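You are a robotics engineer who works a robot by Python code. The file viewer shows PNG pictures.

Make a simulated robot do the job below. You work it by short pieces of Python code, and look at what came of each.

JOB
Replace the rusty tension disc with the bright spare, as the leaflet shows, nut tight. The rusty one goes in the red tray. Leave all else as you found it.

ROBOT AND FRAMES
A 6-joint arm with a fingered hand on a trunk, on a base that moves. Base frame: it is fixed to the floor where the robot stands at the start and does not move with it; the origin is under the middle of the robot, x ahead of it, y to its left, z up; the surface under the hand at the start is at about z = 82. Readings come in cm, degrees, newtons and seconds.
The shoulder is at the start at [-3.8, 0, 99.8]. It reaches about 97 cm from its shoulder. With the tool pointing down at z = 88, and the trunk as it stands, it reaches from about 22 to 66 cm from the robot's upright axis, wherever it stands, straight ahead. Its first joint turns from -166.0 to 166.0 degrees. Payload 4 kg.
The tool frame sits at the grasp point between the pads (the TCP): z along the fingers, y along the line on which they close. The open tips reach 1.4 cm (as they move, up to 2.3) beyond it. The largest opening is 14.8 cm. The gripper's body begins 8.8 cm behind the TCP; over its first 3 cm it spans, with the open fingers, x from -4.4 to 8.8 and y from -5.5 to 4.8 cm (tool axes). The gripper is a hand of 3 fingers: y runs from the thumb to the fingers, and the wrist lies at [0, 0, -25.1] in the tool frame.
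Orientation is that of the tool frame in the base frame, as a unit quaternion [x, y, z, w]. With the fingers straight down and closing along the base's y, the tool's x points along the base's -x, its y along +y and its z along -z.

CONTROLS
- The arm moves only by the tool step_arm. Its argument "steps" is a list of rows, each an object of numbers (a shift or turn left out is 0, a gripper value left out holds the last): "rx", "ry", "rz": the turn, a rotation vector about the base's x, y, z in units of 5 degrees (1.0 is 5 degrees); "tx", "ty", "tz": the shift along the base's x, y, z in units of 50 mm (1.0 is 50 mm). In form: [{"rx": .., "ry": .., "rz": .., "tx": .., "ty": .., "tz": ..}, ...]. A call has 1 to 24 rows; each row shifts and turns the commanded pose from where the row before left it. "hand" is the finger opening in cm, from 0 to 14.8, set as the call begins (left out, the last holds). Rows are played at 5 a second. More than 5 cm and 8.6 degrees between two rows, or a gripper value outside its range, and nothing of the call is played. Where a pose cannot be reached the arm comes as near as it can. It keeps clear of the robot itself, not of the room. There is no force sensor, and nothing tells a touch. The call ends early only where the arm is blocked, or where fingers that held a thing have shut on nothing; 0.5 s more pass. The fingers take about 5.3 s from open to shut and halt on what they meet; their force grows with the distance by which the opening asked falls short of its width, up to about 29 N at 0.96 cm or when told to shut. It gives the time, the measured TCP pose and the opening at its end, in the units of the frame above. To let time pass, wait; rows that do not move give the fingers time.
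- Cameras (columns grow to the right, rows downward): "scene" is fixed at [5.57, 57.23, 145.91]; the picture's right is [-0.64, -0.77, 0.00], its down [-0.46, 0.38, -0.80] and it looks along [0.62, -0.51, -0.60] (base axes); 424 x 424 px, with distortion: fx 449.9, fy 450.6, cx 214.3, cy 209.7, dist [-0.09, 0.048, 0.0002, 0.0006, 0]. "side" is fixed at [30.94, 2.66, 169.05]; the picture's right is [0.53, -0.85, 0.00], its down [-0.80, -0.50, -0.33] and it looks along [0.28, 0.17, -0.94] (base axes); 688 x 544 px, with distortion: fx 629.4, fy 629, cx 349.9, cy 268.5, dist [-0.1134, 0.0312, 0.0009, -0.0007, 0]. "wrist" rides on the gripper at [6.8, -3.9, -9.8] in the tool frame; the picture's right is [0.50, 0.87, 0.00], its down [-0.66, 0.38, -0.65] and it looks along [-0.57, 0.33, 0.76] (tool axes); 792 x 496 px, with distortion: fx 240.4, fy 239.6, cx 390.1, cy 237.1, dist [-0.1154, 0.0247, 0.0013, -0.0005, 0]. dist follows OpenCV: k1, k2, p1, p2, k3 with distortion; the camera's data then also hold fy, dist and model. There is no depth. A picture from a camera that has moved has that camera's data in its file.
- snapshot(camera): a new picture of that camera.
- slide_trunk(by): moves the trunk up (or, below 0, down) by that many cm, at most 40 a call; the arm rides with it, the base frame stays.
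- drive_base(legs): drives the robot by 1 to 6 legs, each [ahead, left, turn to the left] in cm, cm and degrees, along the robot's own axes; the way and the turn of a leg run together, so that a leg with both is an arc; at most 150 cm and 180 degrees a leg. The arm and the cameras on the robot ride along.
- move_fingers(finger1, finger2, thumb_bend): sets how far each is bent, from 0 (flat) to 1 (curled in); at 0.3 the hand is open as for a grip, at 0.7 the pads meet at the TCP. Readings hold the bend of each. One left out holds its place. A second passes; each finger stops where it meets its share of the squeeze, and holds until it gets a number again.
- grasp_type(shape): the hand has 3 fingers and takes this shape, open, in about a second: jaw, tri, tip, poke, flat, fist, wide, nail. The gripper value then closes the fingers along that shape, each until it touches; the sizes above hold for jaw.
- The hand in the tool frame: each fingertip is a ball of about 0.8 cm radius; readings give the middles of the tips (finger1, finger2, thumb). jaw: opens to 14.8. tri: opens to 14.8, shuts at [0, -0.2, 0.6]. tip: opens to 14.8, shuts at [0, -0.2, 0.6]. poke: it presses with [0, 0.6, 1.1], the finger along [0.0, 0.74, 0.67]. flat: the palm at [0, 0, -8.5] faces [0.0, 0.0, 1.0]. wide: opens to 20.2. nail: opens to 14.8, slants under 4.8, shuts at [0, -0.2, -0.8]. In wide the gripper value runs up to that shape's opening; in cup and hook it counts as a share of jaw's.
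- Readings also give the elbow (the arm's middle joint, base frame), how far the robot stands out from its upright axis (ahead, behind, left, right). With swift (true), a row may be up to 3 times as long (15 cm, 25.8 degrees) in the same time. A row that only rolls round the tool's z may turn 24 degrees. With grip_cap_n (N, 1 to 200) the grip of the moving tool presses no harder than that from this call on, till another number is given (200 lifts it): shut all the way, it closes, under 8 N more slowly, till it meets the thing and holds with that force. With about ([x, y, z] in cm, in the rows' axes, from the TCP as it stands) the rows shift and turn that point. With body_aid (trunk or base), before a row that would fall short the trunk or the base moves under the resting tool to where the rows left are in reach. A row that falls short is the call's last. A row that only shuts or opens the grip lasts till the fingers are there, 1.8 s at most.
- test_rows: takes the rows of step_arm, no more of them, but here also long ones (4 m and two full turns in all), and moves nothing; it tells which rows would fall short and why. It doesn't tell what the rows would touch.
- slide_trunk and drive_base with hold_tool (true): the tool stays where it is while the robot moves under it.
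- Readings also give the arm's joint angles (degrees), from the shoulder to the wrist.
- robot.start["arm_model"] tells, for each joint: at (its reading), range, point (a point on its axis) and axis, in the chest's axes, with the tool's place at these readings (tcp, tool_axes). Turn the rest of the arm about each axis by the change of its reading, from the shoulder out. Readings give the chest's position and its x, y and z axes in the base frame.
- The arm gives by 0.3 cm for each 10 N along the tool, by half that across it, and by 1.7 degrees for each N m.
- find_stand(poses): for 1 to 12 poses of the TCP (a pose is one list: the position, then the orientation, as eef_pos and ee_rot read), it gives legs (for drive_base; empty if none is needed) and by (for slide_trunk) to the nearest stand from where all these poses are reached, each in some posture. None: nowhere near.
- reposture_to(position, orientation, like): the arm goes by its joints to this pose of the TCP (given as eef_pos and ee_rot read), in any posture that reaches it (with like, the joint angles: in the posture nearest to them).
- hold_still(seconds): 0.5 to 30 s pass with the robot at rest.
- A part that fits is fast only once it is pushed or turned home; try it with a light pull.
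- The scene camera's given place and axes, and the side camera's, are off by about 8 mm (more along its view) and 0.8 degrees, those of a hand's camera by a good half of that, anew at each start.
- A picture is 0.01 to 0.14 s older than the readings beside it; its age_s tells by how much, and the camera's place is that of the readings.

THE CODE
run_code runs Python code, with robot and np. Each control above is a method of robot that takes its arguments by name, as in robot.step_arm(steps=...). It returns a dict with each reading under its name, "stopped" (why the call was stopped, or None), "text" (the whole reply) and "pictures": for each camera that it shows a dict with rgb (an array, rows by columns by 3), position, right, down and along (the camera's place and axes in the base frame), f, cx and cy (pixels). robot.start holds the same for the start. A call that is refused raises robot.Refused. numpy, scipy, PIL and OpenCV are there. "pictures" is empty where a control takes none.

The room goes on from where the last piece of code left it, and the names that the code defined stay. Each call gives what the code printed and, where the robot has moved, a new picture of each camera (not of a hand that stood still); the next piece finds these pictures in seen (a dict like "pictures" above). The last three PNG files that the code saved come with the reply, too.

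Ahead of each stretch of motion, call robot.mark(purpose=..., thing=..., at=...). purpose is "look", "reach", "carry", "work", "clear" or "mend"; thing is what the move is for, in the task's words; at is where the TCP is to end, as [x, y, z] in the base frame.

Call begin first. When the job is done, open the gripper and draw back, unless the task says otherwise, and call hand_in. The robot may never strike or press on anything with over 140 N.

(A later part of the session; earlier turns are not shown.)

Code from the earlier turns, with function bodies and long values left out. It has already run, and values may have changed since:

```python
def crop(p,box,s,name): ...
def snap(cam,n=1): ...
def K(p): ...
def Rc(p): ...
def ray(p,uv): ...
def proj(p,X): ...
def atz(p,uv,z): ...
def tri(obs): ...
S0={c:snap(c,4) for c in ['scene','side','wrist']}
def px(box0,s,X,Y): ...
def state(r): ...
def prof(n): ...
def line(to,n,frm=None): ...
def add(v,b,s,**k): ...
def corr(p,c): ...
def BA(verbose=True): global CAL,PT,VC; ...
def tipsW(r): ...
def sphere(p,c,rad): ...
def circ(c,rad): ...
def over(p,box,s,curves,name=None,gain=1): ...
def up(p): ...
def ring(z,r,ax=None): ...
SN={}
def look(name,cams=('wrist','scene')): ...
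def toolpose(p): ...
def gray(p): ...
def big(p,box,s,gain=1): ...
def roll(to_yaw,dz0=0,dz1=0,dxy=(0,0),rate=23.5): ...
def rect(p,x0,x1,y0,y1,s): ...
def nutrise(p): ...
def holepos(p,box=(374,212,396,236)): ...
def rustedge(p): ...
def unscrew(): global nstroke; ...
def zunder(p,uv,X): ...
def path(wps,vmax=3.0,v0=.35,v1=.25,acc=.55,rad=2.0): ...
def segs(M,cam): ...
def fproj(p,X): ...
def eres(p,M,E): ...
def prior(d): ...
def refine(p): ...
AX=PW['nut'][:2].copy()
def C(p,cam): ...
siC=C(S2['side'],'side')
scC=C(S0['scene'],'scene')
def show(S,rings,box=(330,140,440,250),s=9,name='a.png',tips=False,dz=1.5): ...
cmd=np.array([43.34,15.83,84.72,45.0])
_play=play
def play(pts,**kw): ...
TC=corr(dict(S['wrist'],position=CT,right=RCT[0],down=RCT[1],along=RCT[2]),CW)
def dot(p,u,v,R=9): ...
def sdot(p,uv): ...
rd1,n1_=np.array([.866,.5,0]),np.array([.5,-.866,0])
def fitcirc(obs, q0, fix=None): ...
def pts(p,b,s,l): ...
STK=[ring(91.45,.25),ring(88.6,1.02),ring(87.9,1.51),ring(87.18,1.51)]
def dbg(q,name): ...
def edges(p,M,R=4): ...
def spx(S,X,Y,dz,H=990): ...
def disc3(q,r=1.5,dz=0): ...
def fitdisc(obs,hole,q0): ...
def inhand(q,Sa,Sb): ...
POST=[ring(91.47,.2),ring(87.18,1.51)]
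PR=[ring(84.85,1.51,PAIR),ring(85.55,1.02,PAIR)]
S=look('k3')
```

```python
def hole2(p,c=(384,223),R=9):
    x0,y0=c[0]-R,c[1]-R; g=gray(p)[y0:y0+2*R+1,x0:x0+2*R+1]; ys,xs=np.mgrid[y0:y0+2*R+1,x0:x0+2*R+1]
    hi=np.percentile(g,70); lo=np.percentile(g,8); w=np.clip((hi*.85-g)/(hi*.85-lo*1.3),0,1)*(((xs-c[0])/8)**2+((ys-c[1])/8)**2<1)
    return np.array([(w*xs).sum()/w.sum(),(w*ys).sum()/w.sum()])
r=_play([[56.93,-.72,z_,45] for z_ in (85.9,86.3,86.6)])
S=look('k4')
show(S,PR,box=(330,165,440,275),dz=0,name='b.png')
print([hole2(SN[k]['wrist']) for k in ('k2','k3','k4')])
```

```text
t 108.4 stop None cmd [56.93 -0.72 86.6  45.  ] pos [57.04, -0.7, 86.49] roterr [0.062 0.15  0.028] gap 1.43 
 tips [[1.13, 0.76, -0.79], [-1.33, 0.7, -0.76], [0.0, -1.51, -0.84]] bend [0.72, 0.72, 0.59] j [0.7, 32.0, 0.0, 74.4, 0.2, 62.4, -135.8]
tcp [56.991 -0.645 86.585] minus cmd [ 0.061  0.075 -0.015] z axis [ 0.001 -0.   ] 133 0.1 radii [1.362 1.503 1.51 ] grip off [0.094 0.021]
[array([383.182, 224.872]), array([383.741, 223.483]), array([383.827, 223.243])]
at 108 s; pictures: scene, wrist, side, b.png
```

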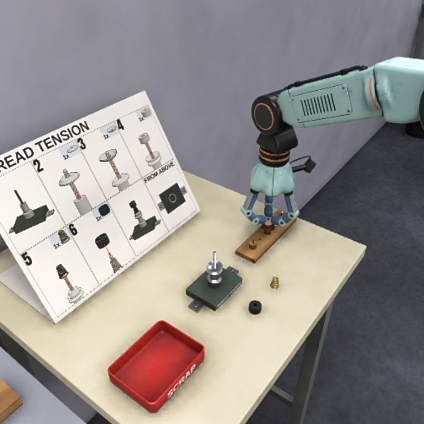

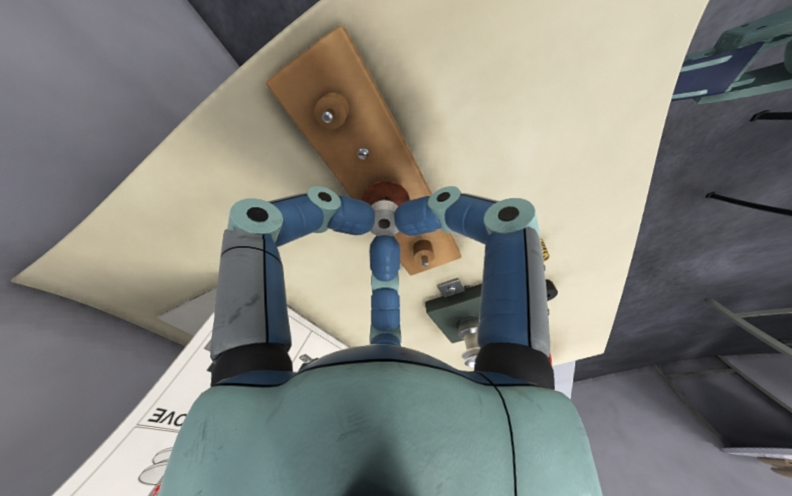

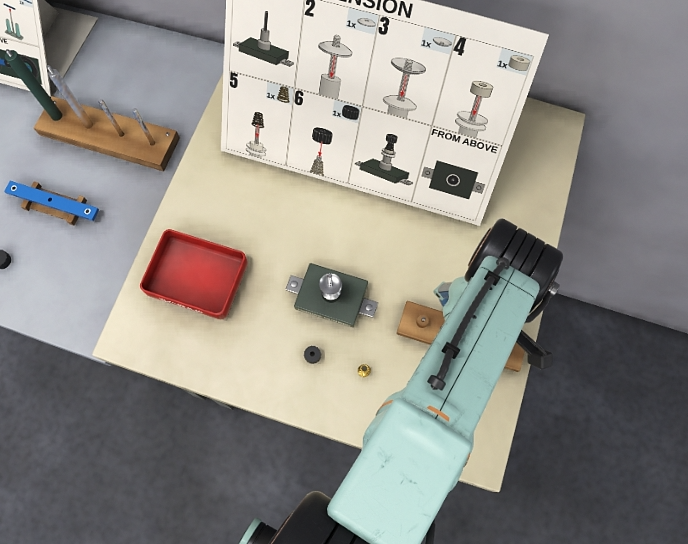

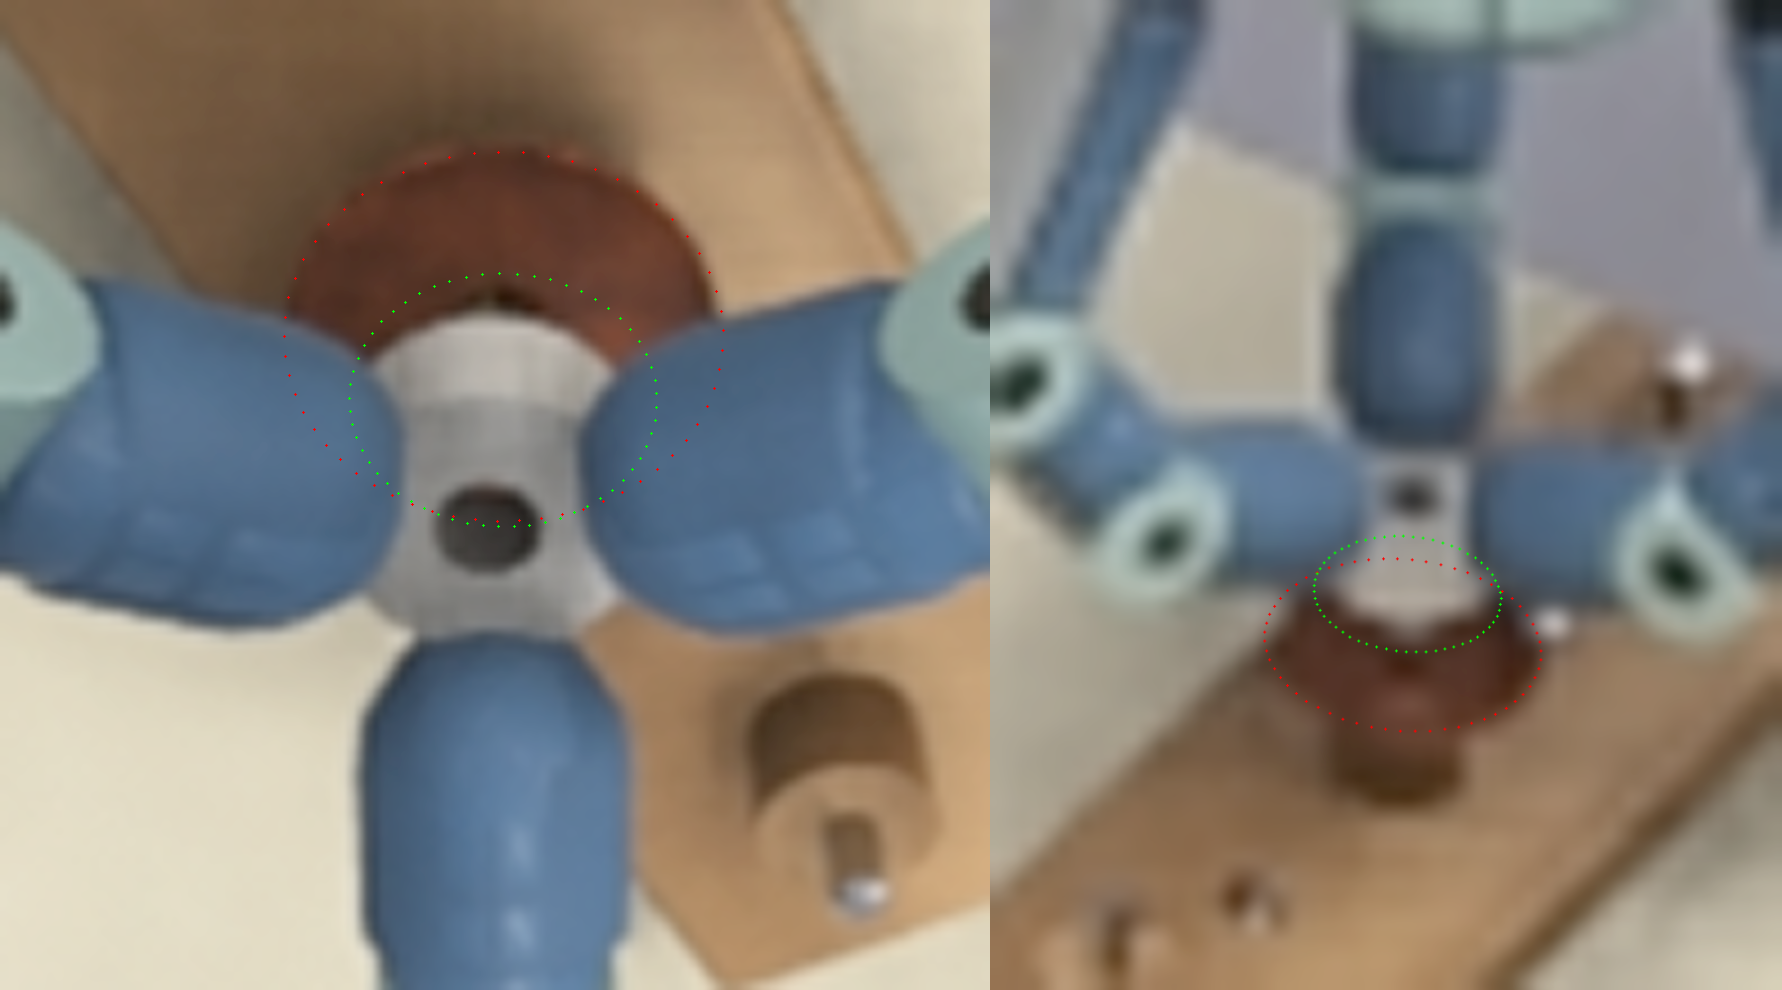

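```python
r=play(path([[56.93,-.72,93.3,45],[52.16,18.24,95.2,45],[52.16,18.24,92.5,45]],vmax=2.4,v1=.2,rad=3))
S=look('k5')
zt=S['wr']['tcp'][2]+.35
show(S,POST+[ring(zt,.34),ring(zt,1.02),ring(zt-.97,1.02)],box=(340,160,430,250),s=11,dz=1)
uw=hole2(S['wrist']); print(uw,atz(S['wr'],uw,zt))
us=sdot(S['scene'],proj(S['sc'],atz(S['wr'],uw,zt))[0]); print(tri([(S['wr'],uw),(S['sc'],us)]),us-proj(S['sc'],[*AX,zt])[0])
```

```text
t 112.1 stop None cmd [52.16 18.24 92.5  45.  ] pos [52.14, 18.44, 92.57] roterr [0.168 0.194 0.028] gap 1.44 
 tips [[1.29, 0.75, -0.91], [-1.34, 0.62, -0.83], [0.0, -1.51, -0.84]] bend [0.72, 0.72, 0.59] j [-19.8, 26.2, 0.0, 75.8, -4.0, 67.6, -114.1]
tcp [51.929 18.255 92.572] minus cmd [-0.231  0.015  0.072] z axis [-0.001  0.004] 109 0.11 radii [1.492 1.476 1.51 ] grip off [ 0.006 -0.019]
[383.447 223.326] [51.988 18.177 92.922]
(array([52.058, 18.284, 92.832]), [0.0557475024293075, 0.0557475024292994]) [-0.145  0.808]
at 112 s; pictures: scene, wrist, side, a.png
```

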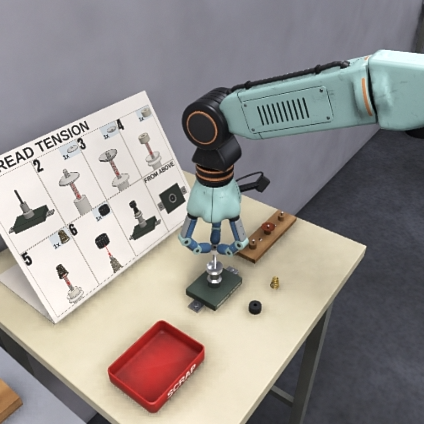

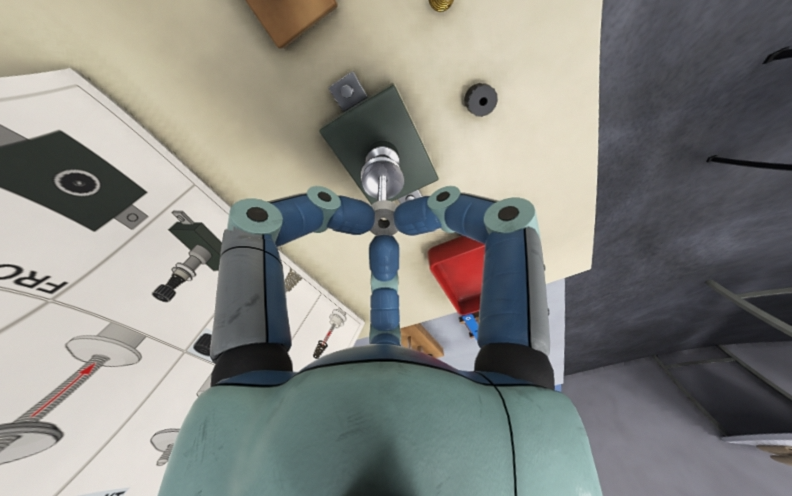

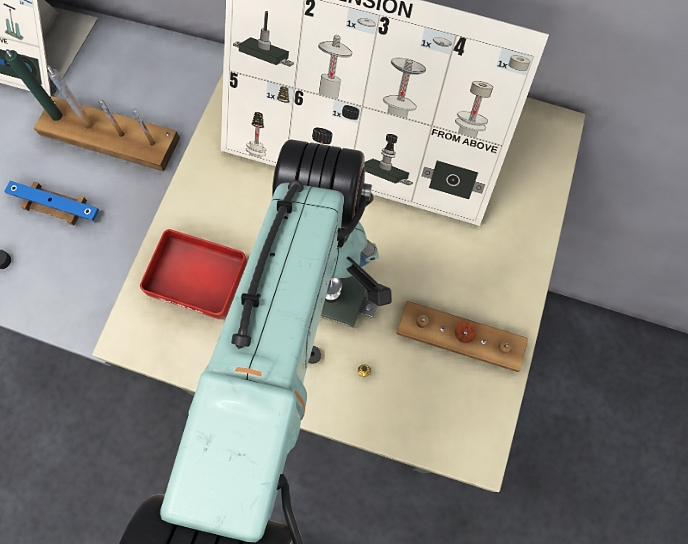

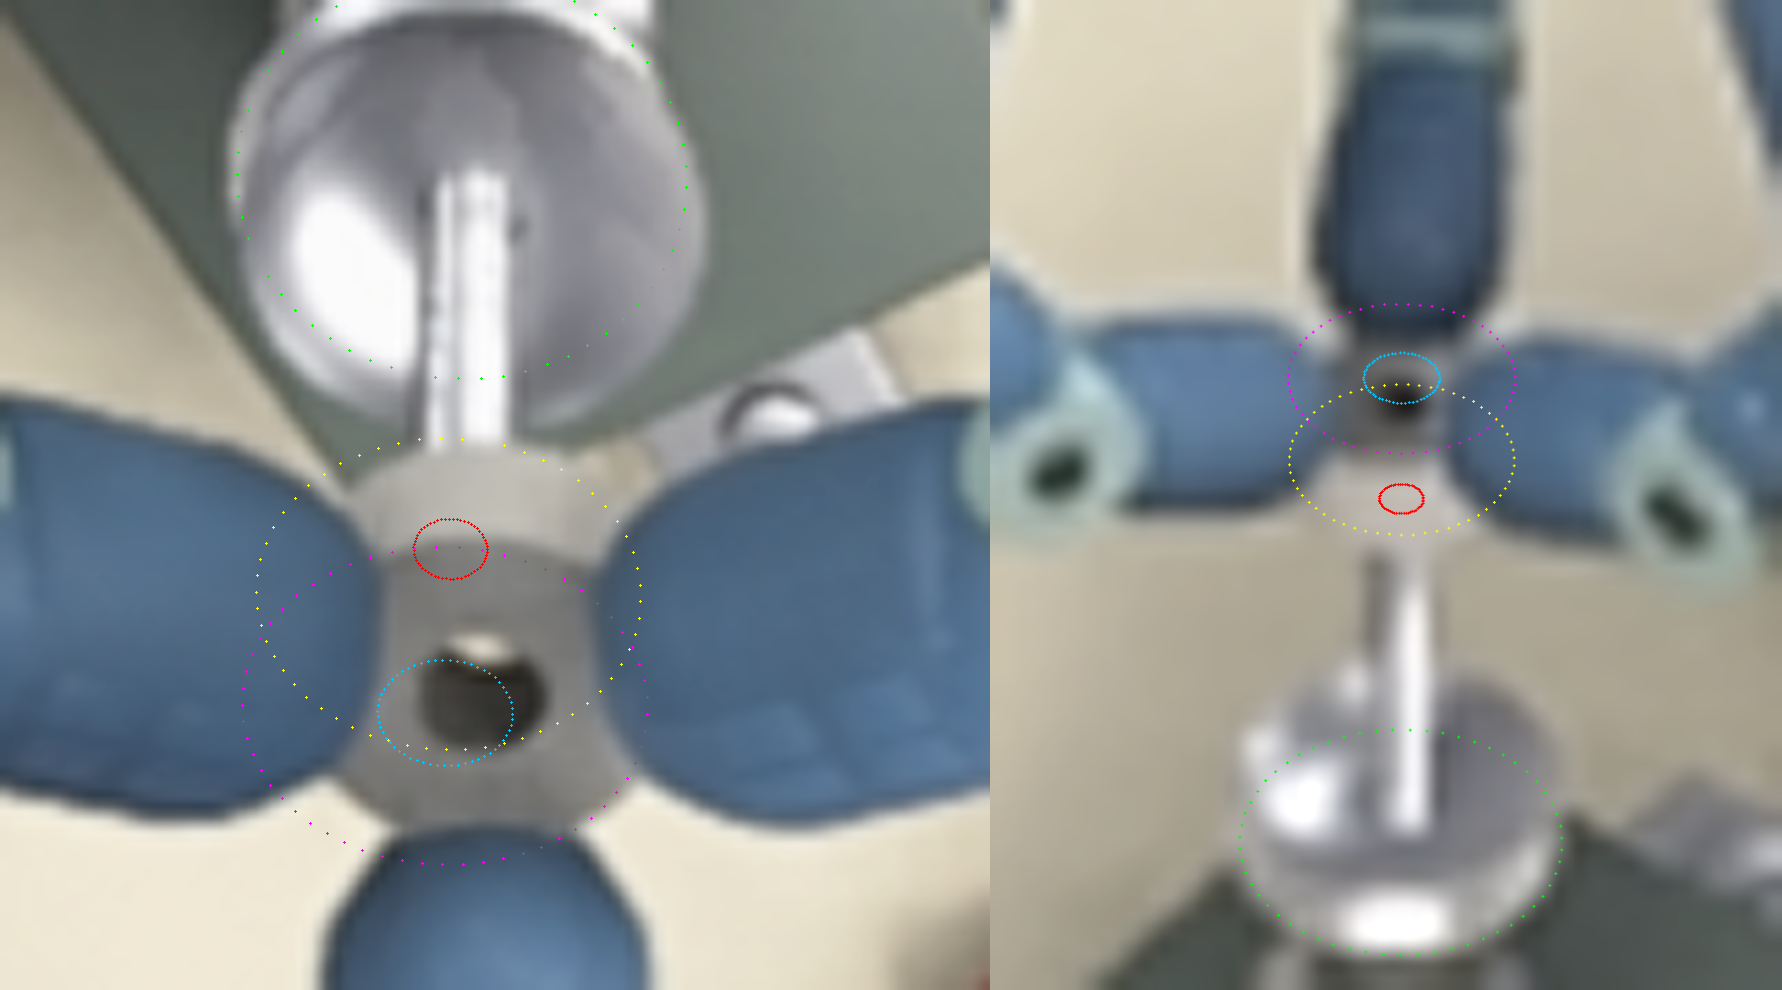

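```python
def chk(name,dzt=.3):
    S=look(name); zt=S['wr']['tcp'][2]+dzt
    show(S,POST+[ring(zt,.34),ring(zt,1.02),ring(zt-.97,1.02)],box=(340,160,430,250),s=11,dz=1)
    uw=hole2(S['wrist']); print(uw,atz(S['wr'],uw,zt))
    us=sdot(S['scene'],proj(S['sc'],atz(S['wr'],uw,zt))[0]); print(tri([(S['wr'],uw),(S['sc'],us)]),us-proj(S['sc'],[*AX,zt])[0])
    return S
r=play([[52.22,18.17,92.4,45],[52.22,18.17,92.27,45]])
S=chk('k6')
```

```text
t 112.7 stop None cmd [52.22 18.17 92.27 45.  ] pos [52.21, 18.15, 92.24] roterr [0.124 0.299 0.028] gap 1.44 
 tips [[1.29, 0.75, -0.91], [-1.34, 0.62, -0.83], [0.0, -1.51, -0.84]] bend [0.72, 0.72, 0.59] j [-19.5, 26.5, 0.0, 75.8, -4.0, 67.3, -114.4]
tcp [52.099 18.053 92.26 ] minus cmd [-0.121 -0.117 -0.01 ] z axis [-0.003  0.003] 106 0.12 radii [1.492 1.476 1.51 ] grip off [ 0.006 -0.019]
[383.398 223.29 ] [52.17  18.009 92.56 ]
(array([52.194, 18.063, 92.5  ]), [0.011165308371932244, 0.011165308371916023]) [ 0.528 -0.078]
at 113 s; pictures: scene, wrist, side, a.png
```

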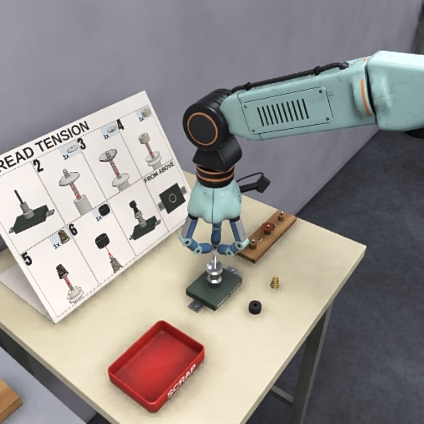

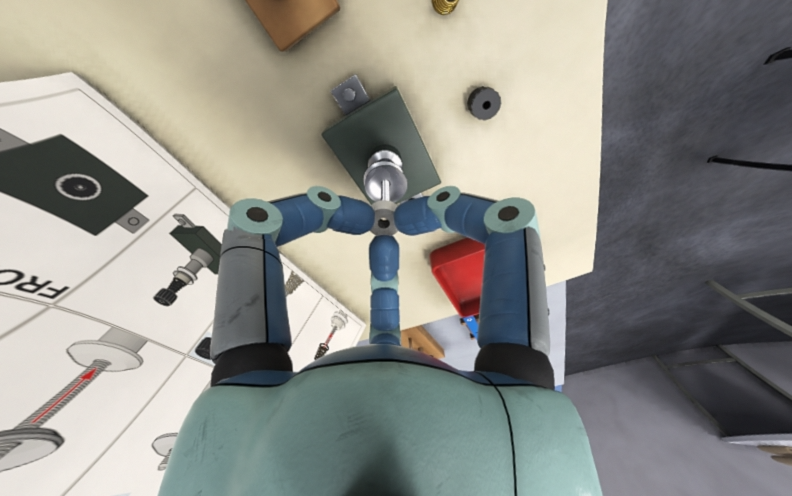

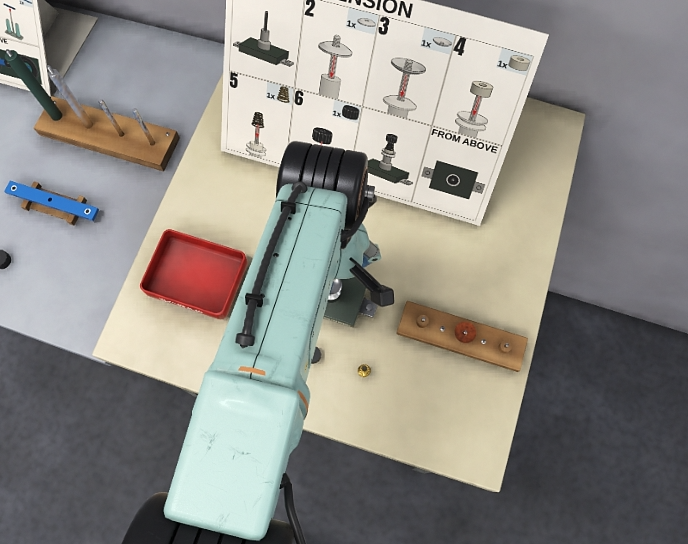

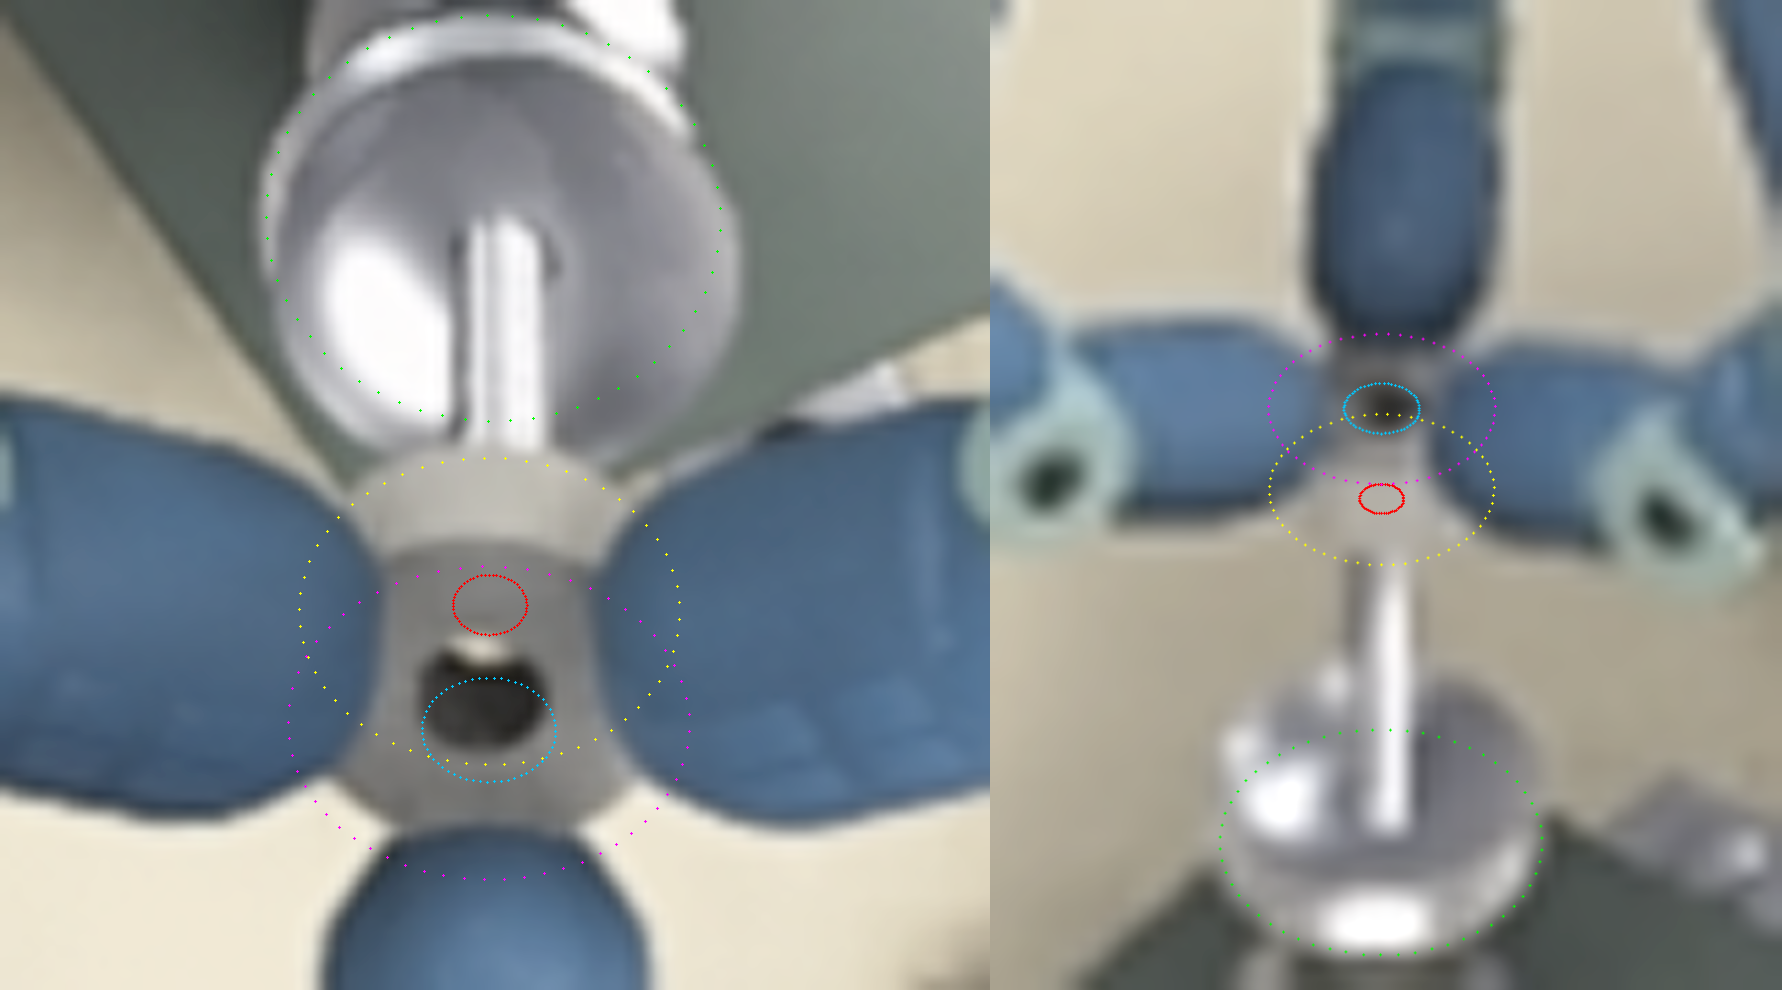

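```python
r=play([[52.20,18.27,92.24,45]])
S=chk('k7')
```

```text
t 113.3 stop None cmd [52.2  18.27 92.24 45.  ] pos [52.12, 18.34, 92.15] roterr [0.168 0.194 0.028] gap 1.44 
 tips [[1.29, 0.75, -0.91], [-1.34, 0.62, -0.83], [0.0, -1.51, -0.84]] bend [0.72, 0.72, 0.59] j [-19.6, 26.4, 0.0, 76.0, -4.0, 67.2, -114.3]
tcp [52.091 18.086 92.185] minus cmd [-0.109 -0.184 -0.055] z axis [-0.002  0.004] 103 0.11 radii [1.492 1.476 1.51 ] grip off [ 0.006 -0.019]
[383.439 223.274] [52.161 18.042 92.485]
(array([52.167, 18.115, 92.367]), [0.021416010759430903, 0.021416010759438123]) [0.542 0.474]
at 113 s; pictures: scene, wrist, side, a.png
```

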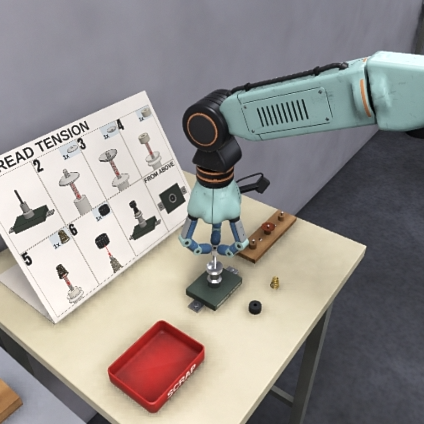

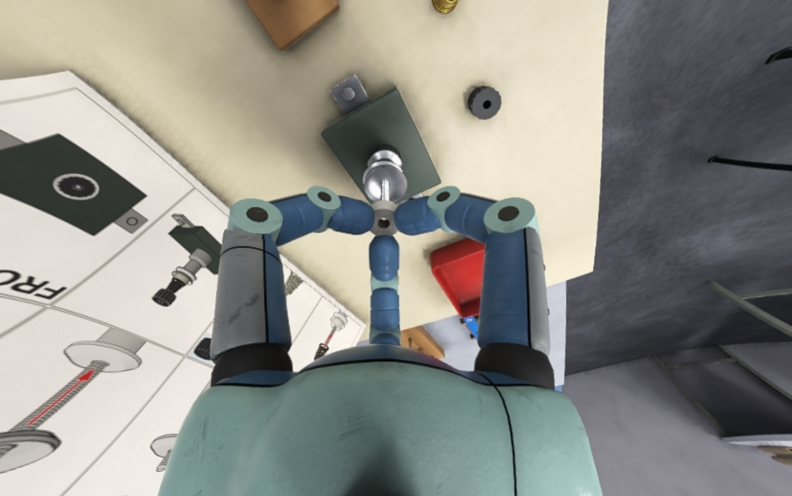

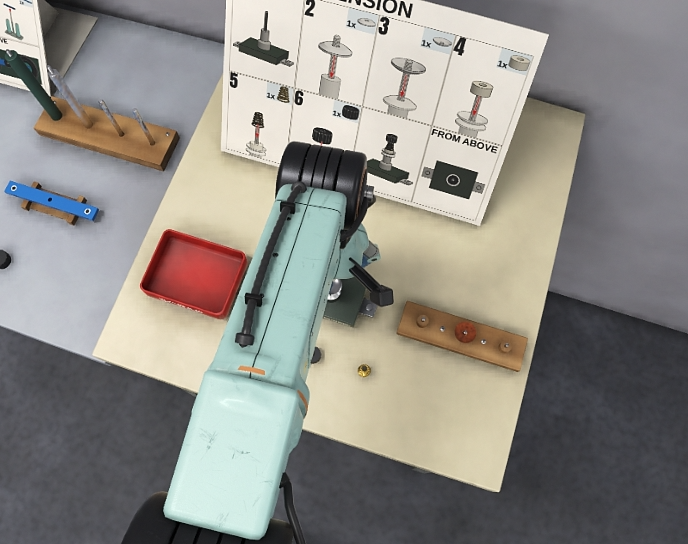

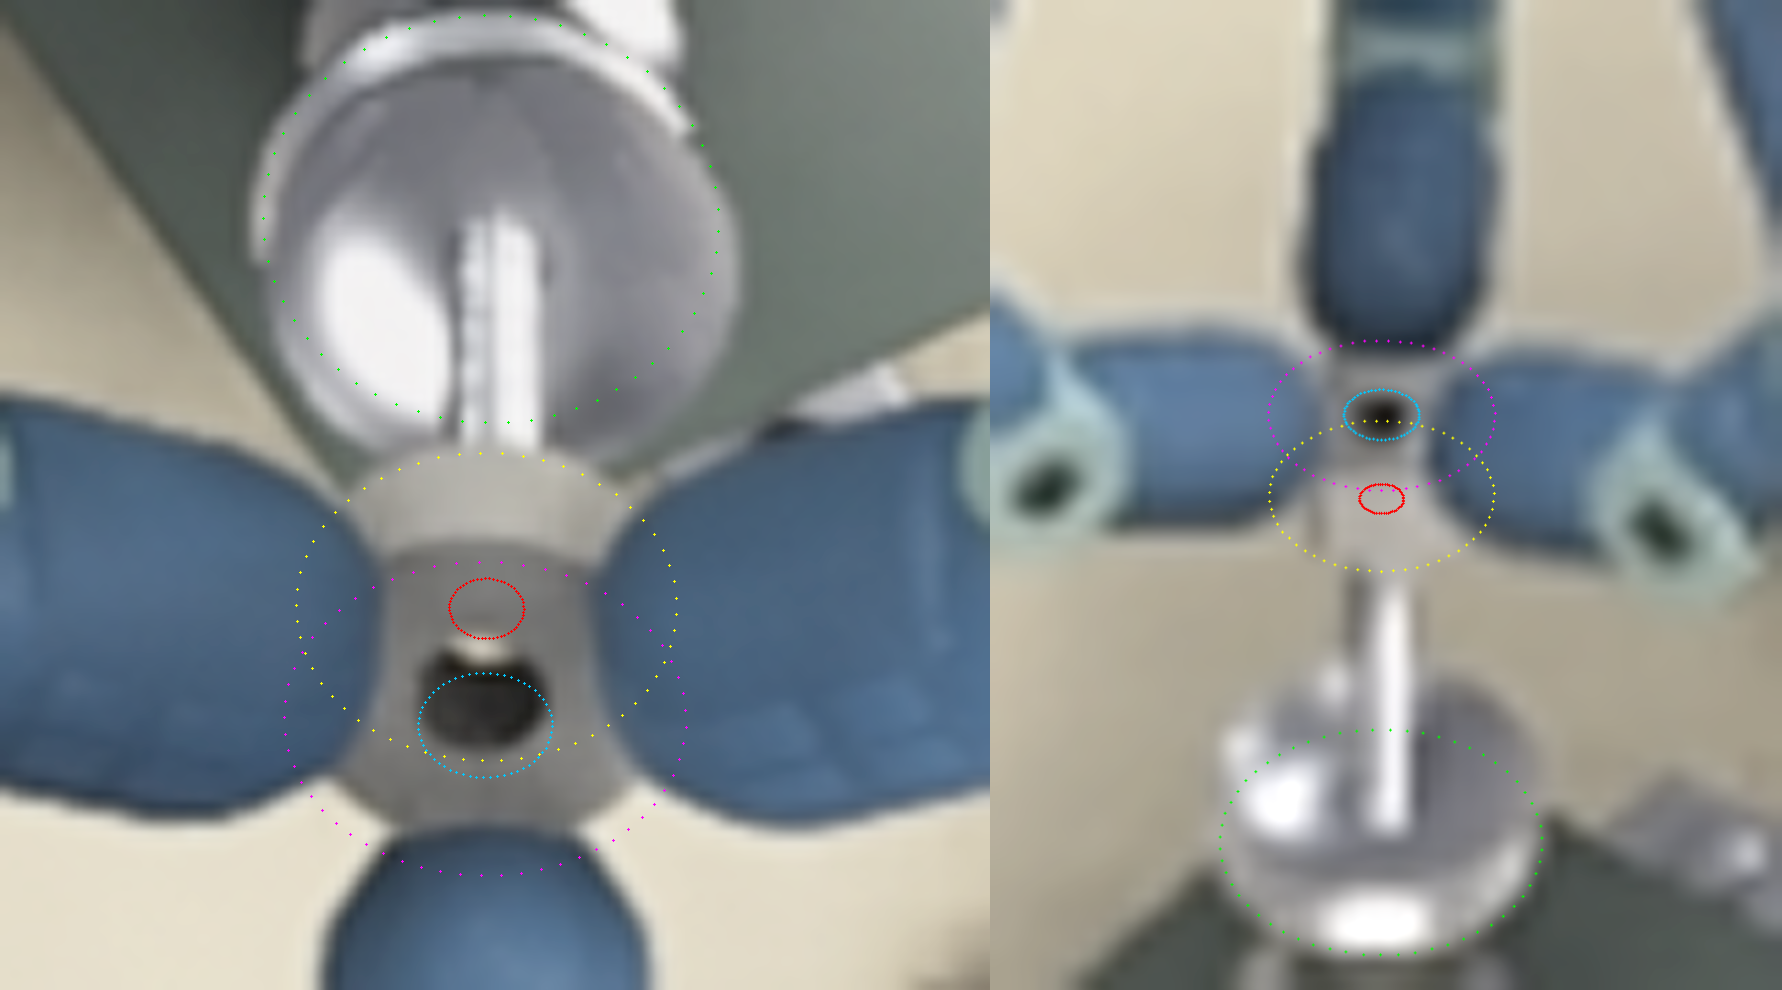

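```python
r=play([[52.19,18.31,z_,45] for z_ in (92.2,92.08,91.93,91.75)])
S=chk('k8')
```

```text
t 114.4 stop None cmd [52.19 18.31 91.75 45.  ] pos [52.04, 18.36, 91.75] roterr [0.168 0.194 0.028] gap 1.44 
 tips [[1.29, 0.75, -0.91], [-1.34, 0.62, -0.83], [0.0, -1.51, -0.84]] bend [0.72, 0.72, 0.59] j [-19.5, 26.6, 0.0, 76.3, -4.0, 66.6, -114.3]
tcp [52.059 18.104 91.781] minus cmd [-0.131 -0.206  0.031] z axis [-0.002  0.003] 96 0.11 radii [1.492 1.476 1.51 ] grip off [ 0.006 -0.019]
[383.368 222.971] [52.127 18.04  92.081]
(array([52.136, 18.138, 91.925]), [0.026600506091911835, 0.026600506091928783]) [0.574 0.785]
at 114 s; pictures: scene, wrist, side, a.png
```

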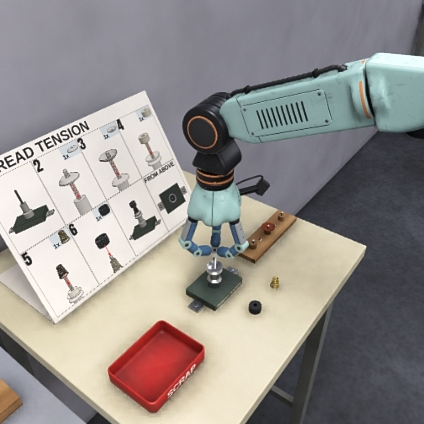

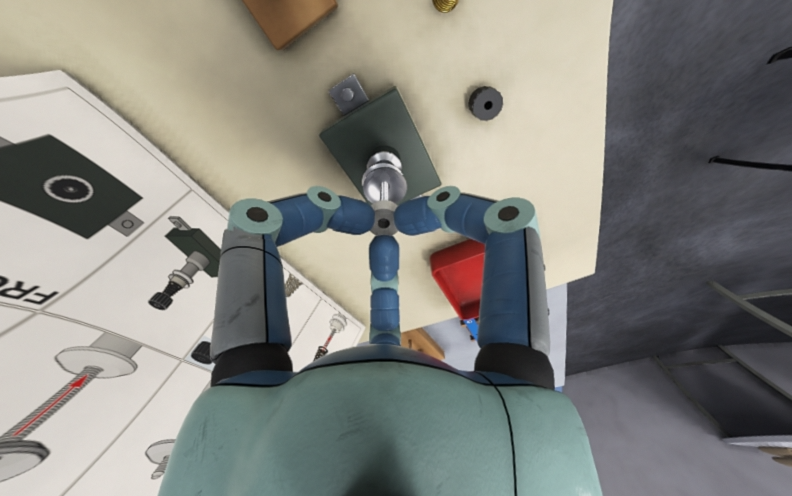

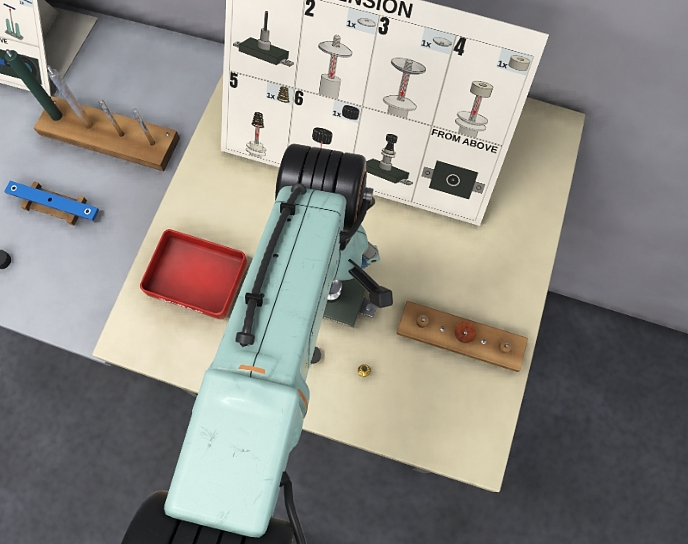

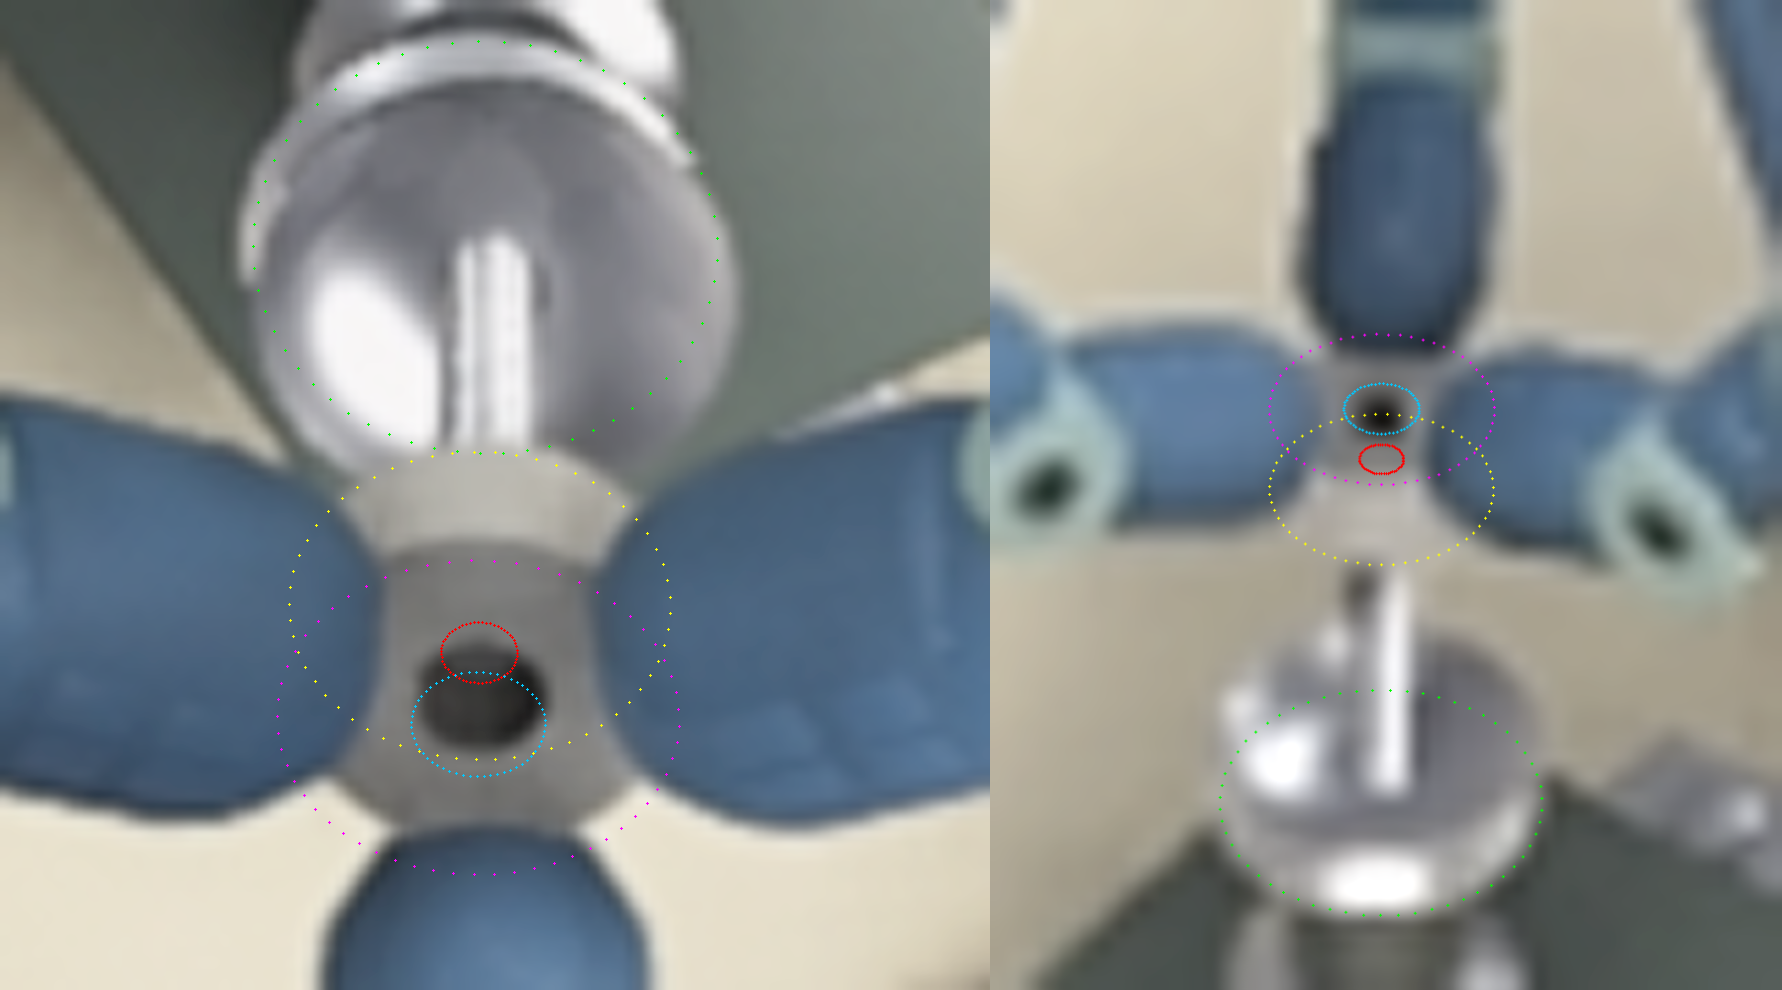

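```python
r=play([[52.19,18.30,z_,45] for z_ in (91.45,91.0,90.45,89.9,89.35,88.9,88.58,88.42)])
S=look('k9'); print(S['wr']['tcp'])
robot.mark(purpose='clear',thing='spacer',at=[52.19,18.3,88.42])
r=play([cmd.copy()],hand=4.0)
S=look('k10')
show(S,STK,box=(335,175,435,275),s=10,dz=0)
```

```text
t 116.2 stop None cmd [52.19 18.3  88.42 45.  ] pos [52.25, 18.4, 88.51] roterr [0.168 0.194 0.028] gap 1.4 
 tips [[1.28, 0.67, -0.85], [-1.34, 0.62, -0.83], [-0.14, -1.53, -0.87]] bend [0.72, 0.72, 0.59] j [-19.4, 28.6, 0.0, 78.3, -4.1, 62.6, -114.1]
[52.135 18.156 88.538]
t 117.6 stop None cmd [52.19 18.3  88.42 45.  ] pos [52.28, 18.43, 88.39] roterr [0.168 0.194 0.028] gap 3.98 
 tips [[2.38, 1.47, -0.83], [-2.51, 1.41, -0.8], [-0.04, -2.79, -0.81]] bend [0.63, 0.63, 0.52] j [-19.4, 28.7, 0.0, 78.3, -4.1, 62.5, -114.1]
tcp [52.175 18.232 88.438] minus cmd [-0.015 -0.068  0.018] z axis [-0.001  0.002] 79 0.08 radii [2.797 2.879 2.79 ] grip off [0.011 0.056]
at 118 s; pictures: scene, wrist, side, a.png
```

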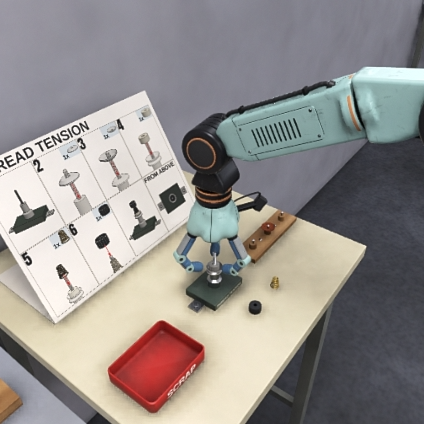

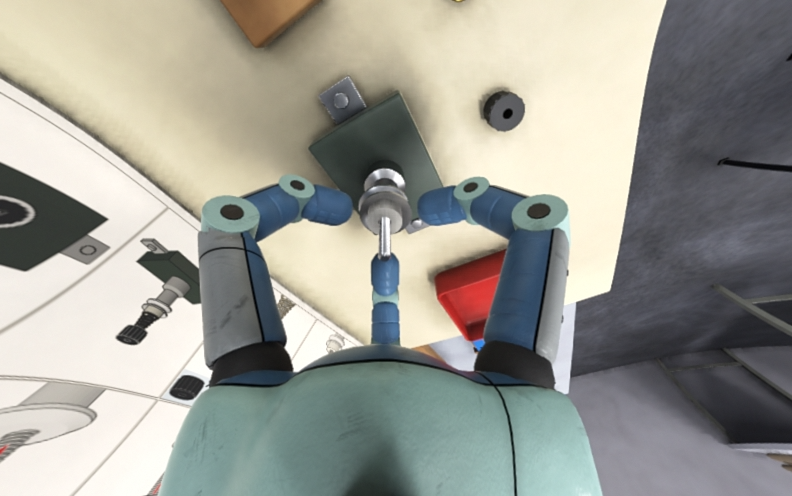

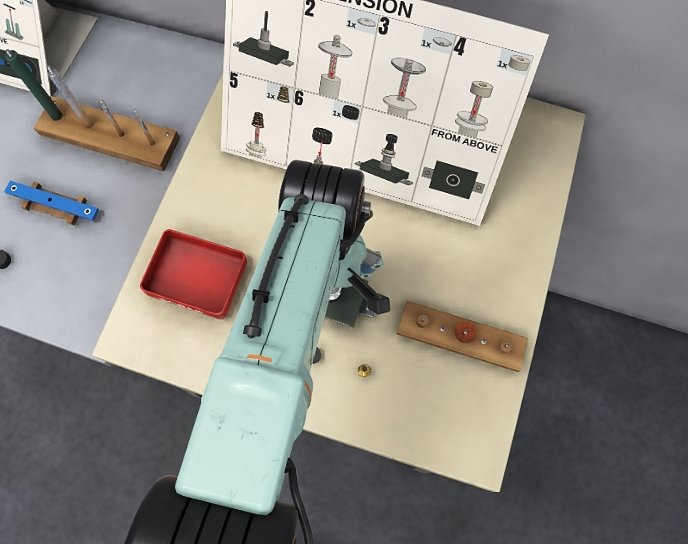

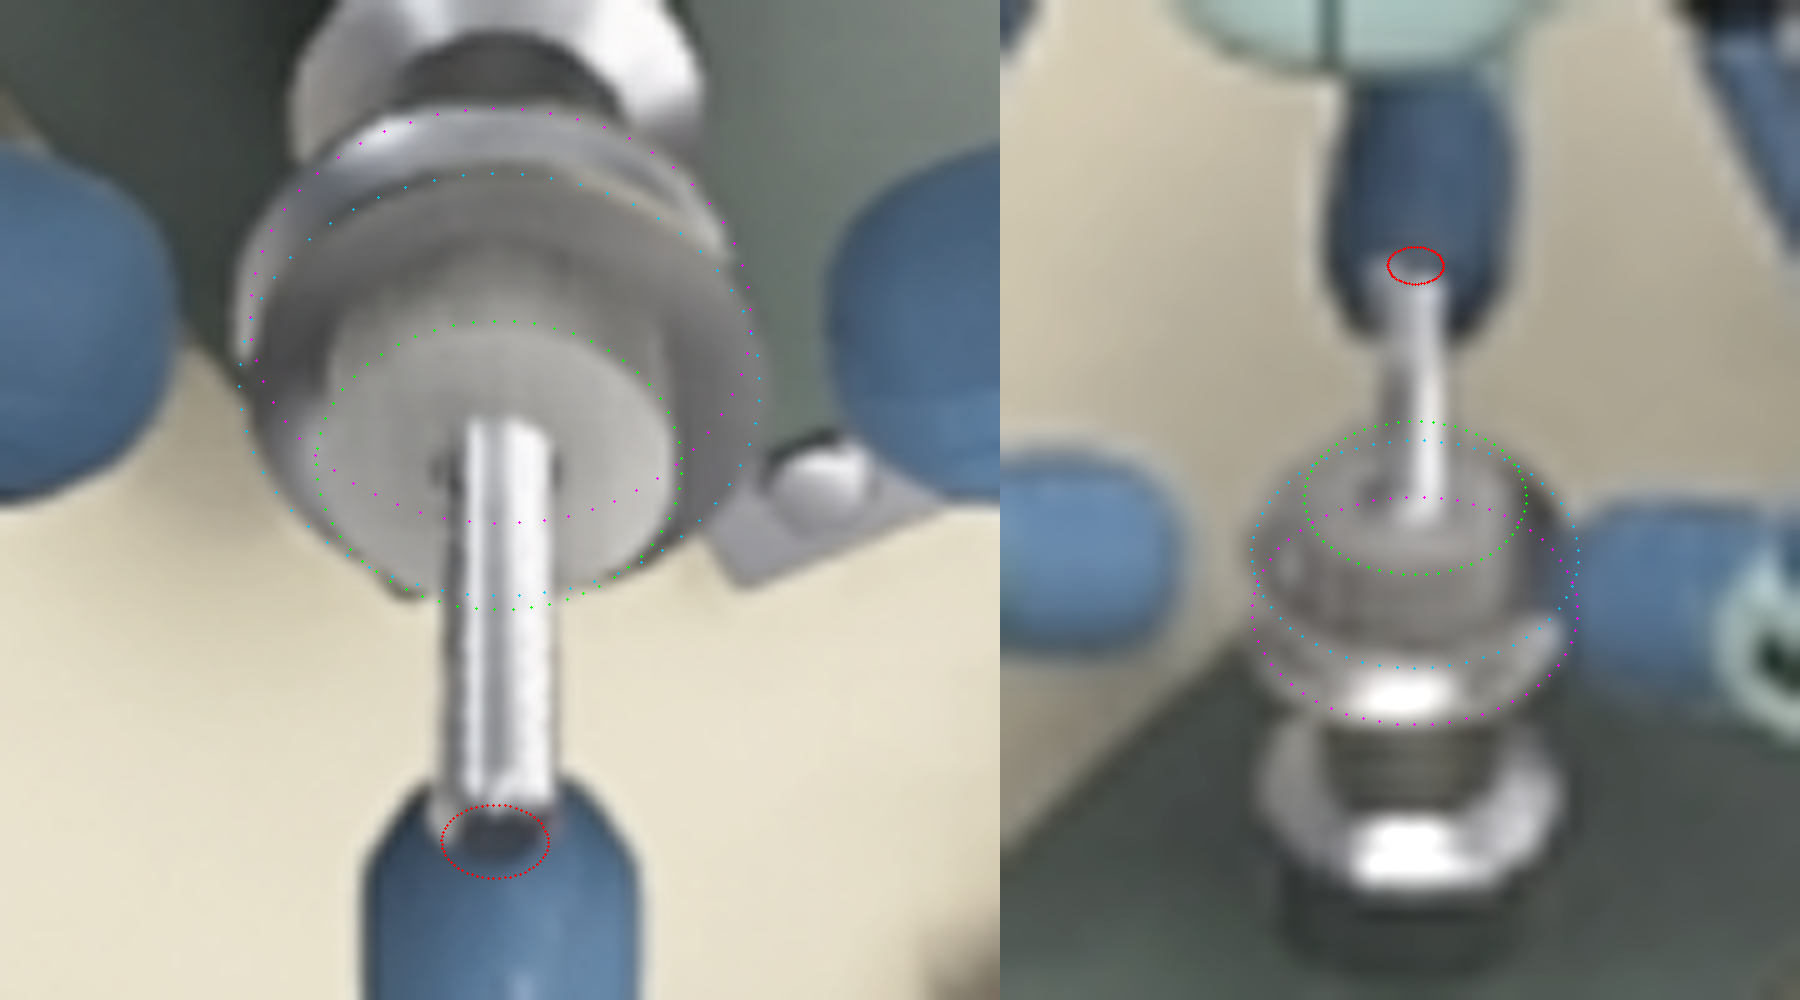

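```python
robot.mark(purpose='reach',thing='rusty disc',at=[56.95,-0.66,84.68])
r=play(path([[52.19,18.3,94.8,45],[56.97,-.72,92.5,45],[56.97,-.72,84.66,45]],v1=.3))
S=look('r0')
show(S,PR[:1],box=(325,165,445,285),s=8,dz=0,tips=True)
for nm,a,b in (('c1',(168,229),(110,369)),('c2',(247,253),(161,320)),('c3',(223,318),(205,346)),('c4',(140,287),(152,403))):
    print(nm,*tri([(siC,a),(scC,b)]))
crop(S0['side'],(130,220,260,330),8,'b.png')
```

```text
t 121.5 stop None cmd [56.97 -0.72 84.66 45.  ] pos [56.78, -0.48, 84.73] roterr [0.168 0.194 0.028] gap 3.95 
 tips [[2.38, 1.47, -0.83], [-2.51, 1.41, -0.8], [-0.04, -2.79, -0.81]] bend [0.63, 0.63, 0.52] j [0.5, 33.0, 0.0, 75.8, 0.1, 60.0, -135.7]
tcp [56.851 -0.528 84.712] minus cmd [-0.119  0.192  0.052] z axis [-0.001 -0.   ] 126 0.11 radii [2.797 2.879 2.79 ] grip off [0.011 0.056]
c1 [47.292 43.398 84.793] [0.10479839680083032, 0.10479839680083934]
c2 [50.553 31.527 84.404] [0.03614316784320553, 0.03614316784320688]
c3 [41.099 28.95  84.56 ] [0.29685176892876924, 0.29685176892878823]
c4 [38.17  41.423 84.915] [0.06019327386011769, 0.06019327386011253]
at 121 s; pictures: scene, wrist, side, a.png, b.png
```

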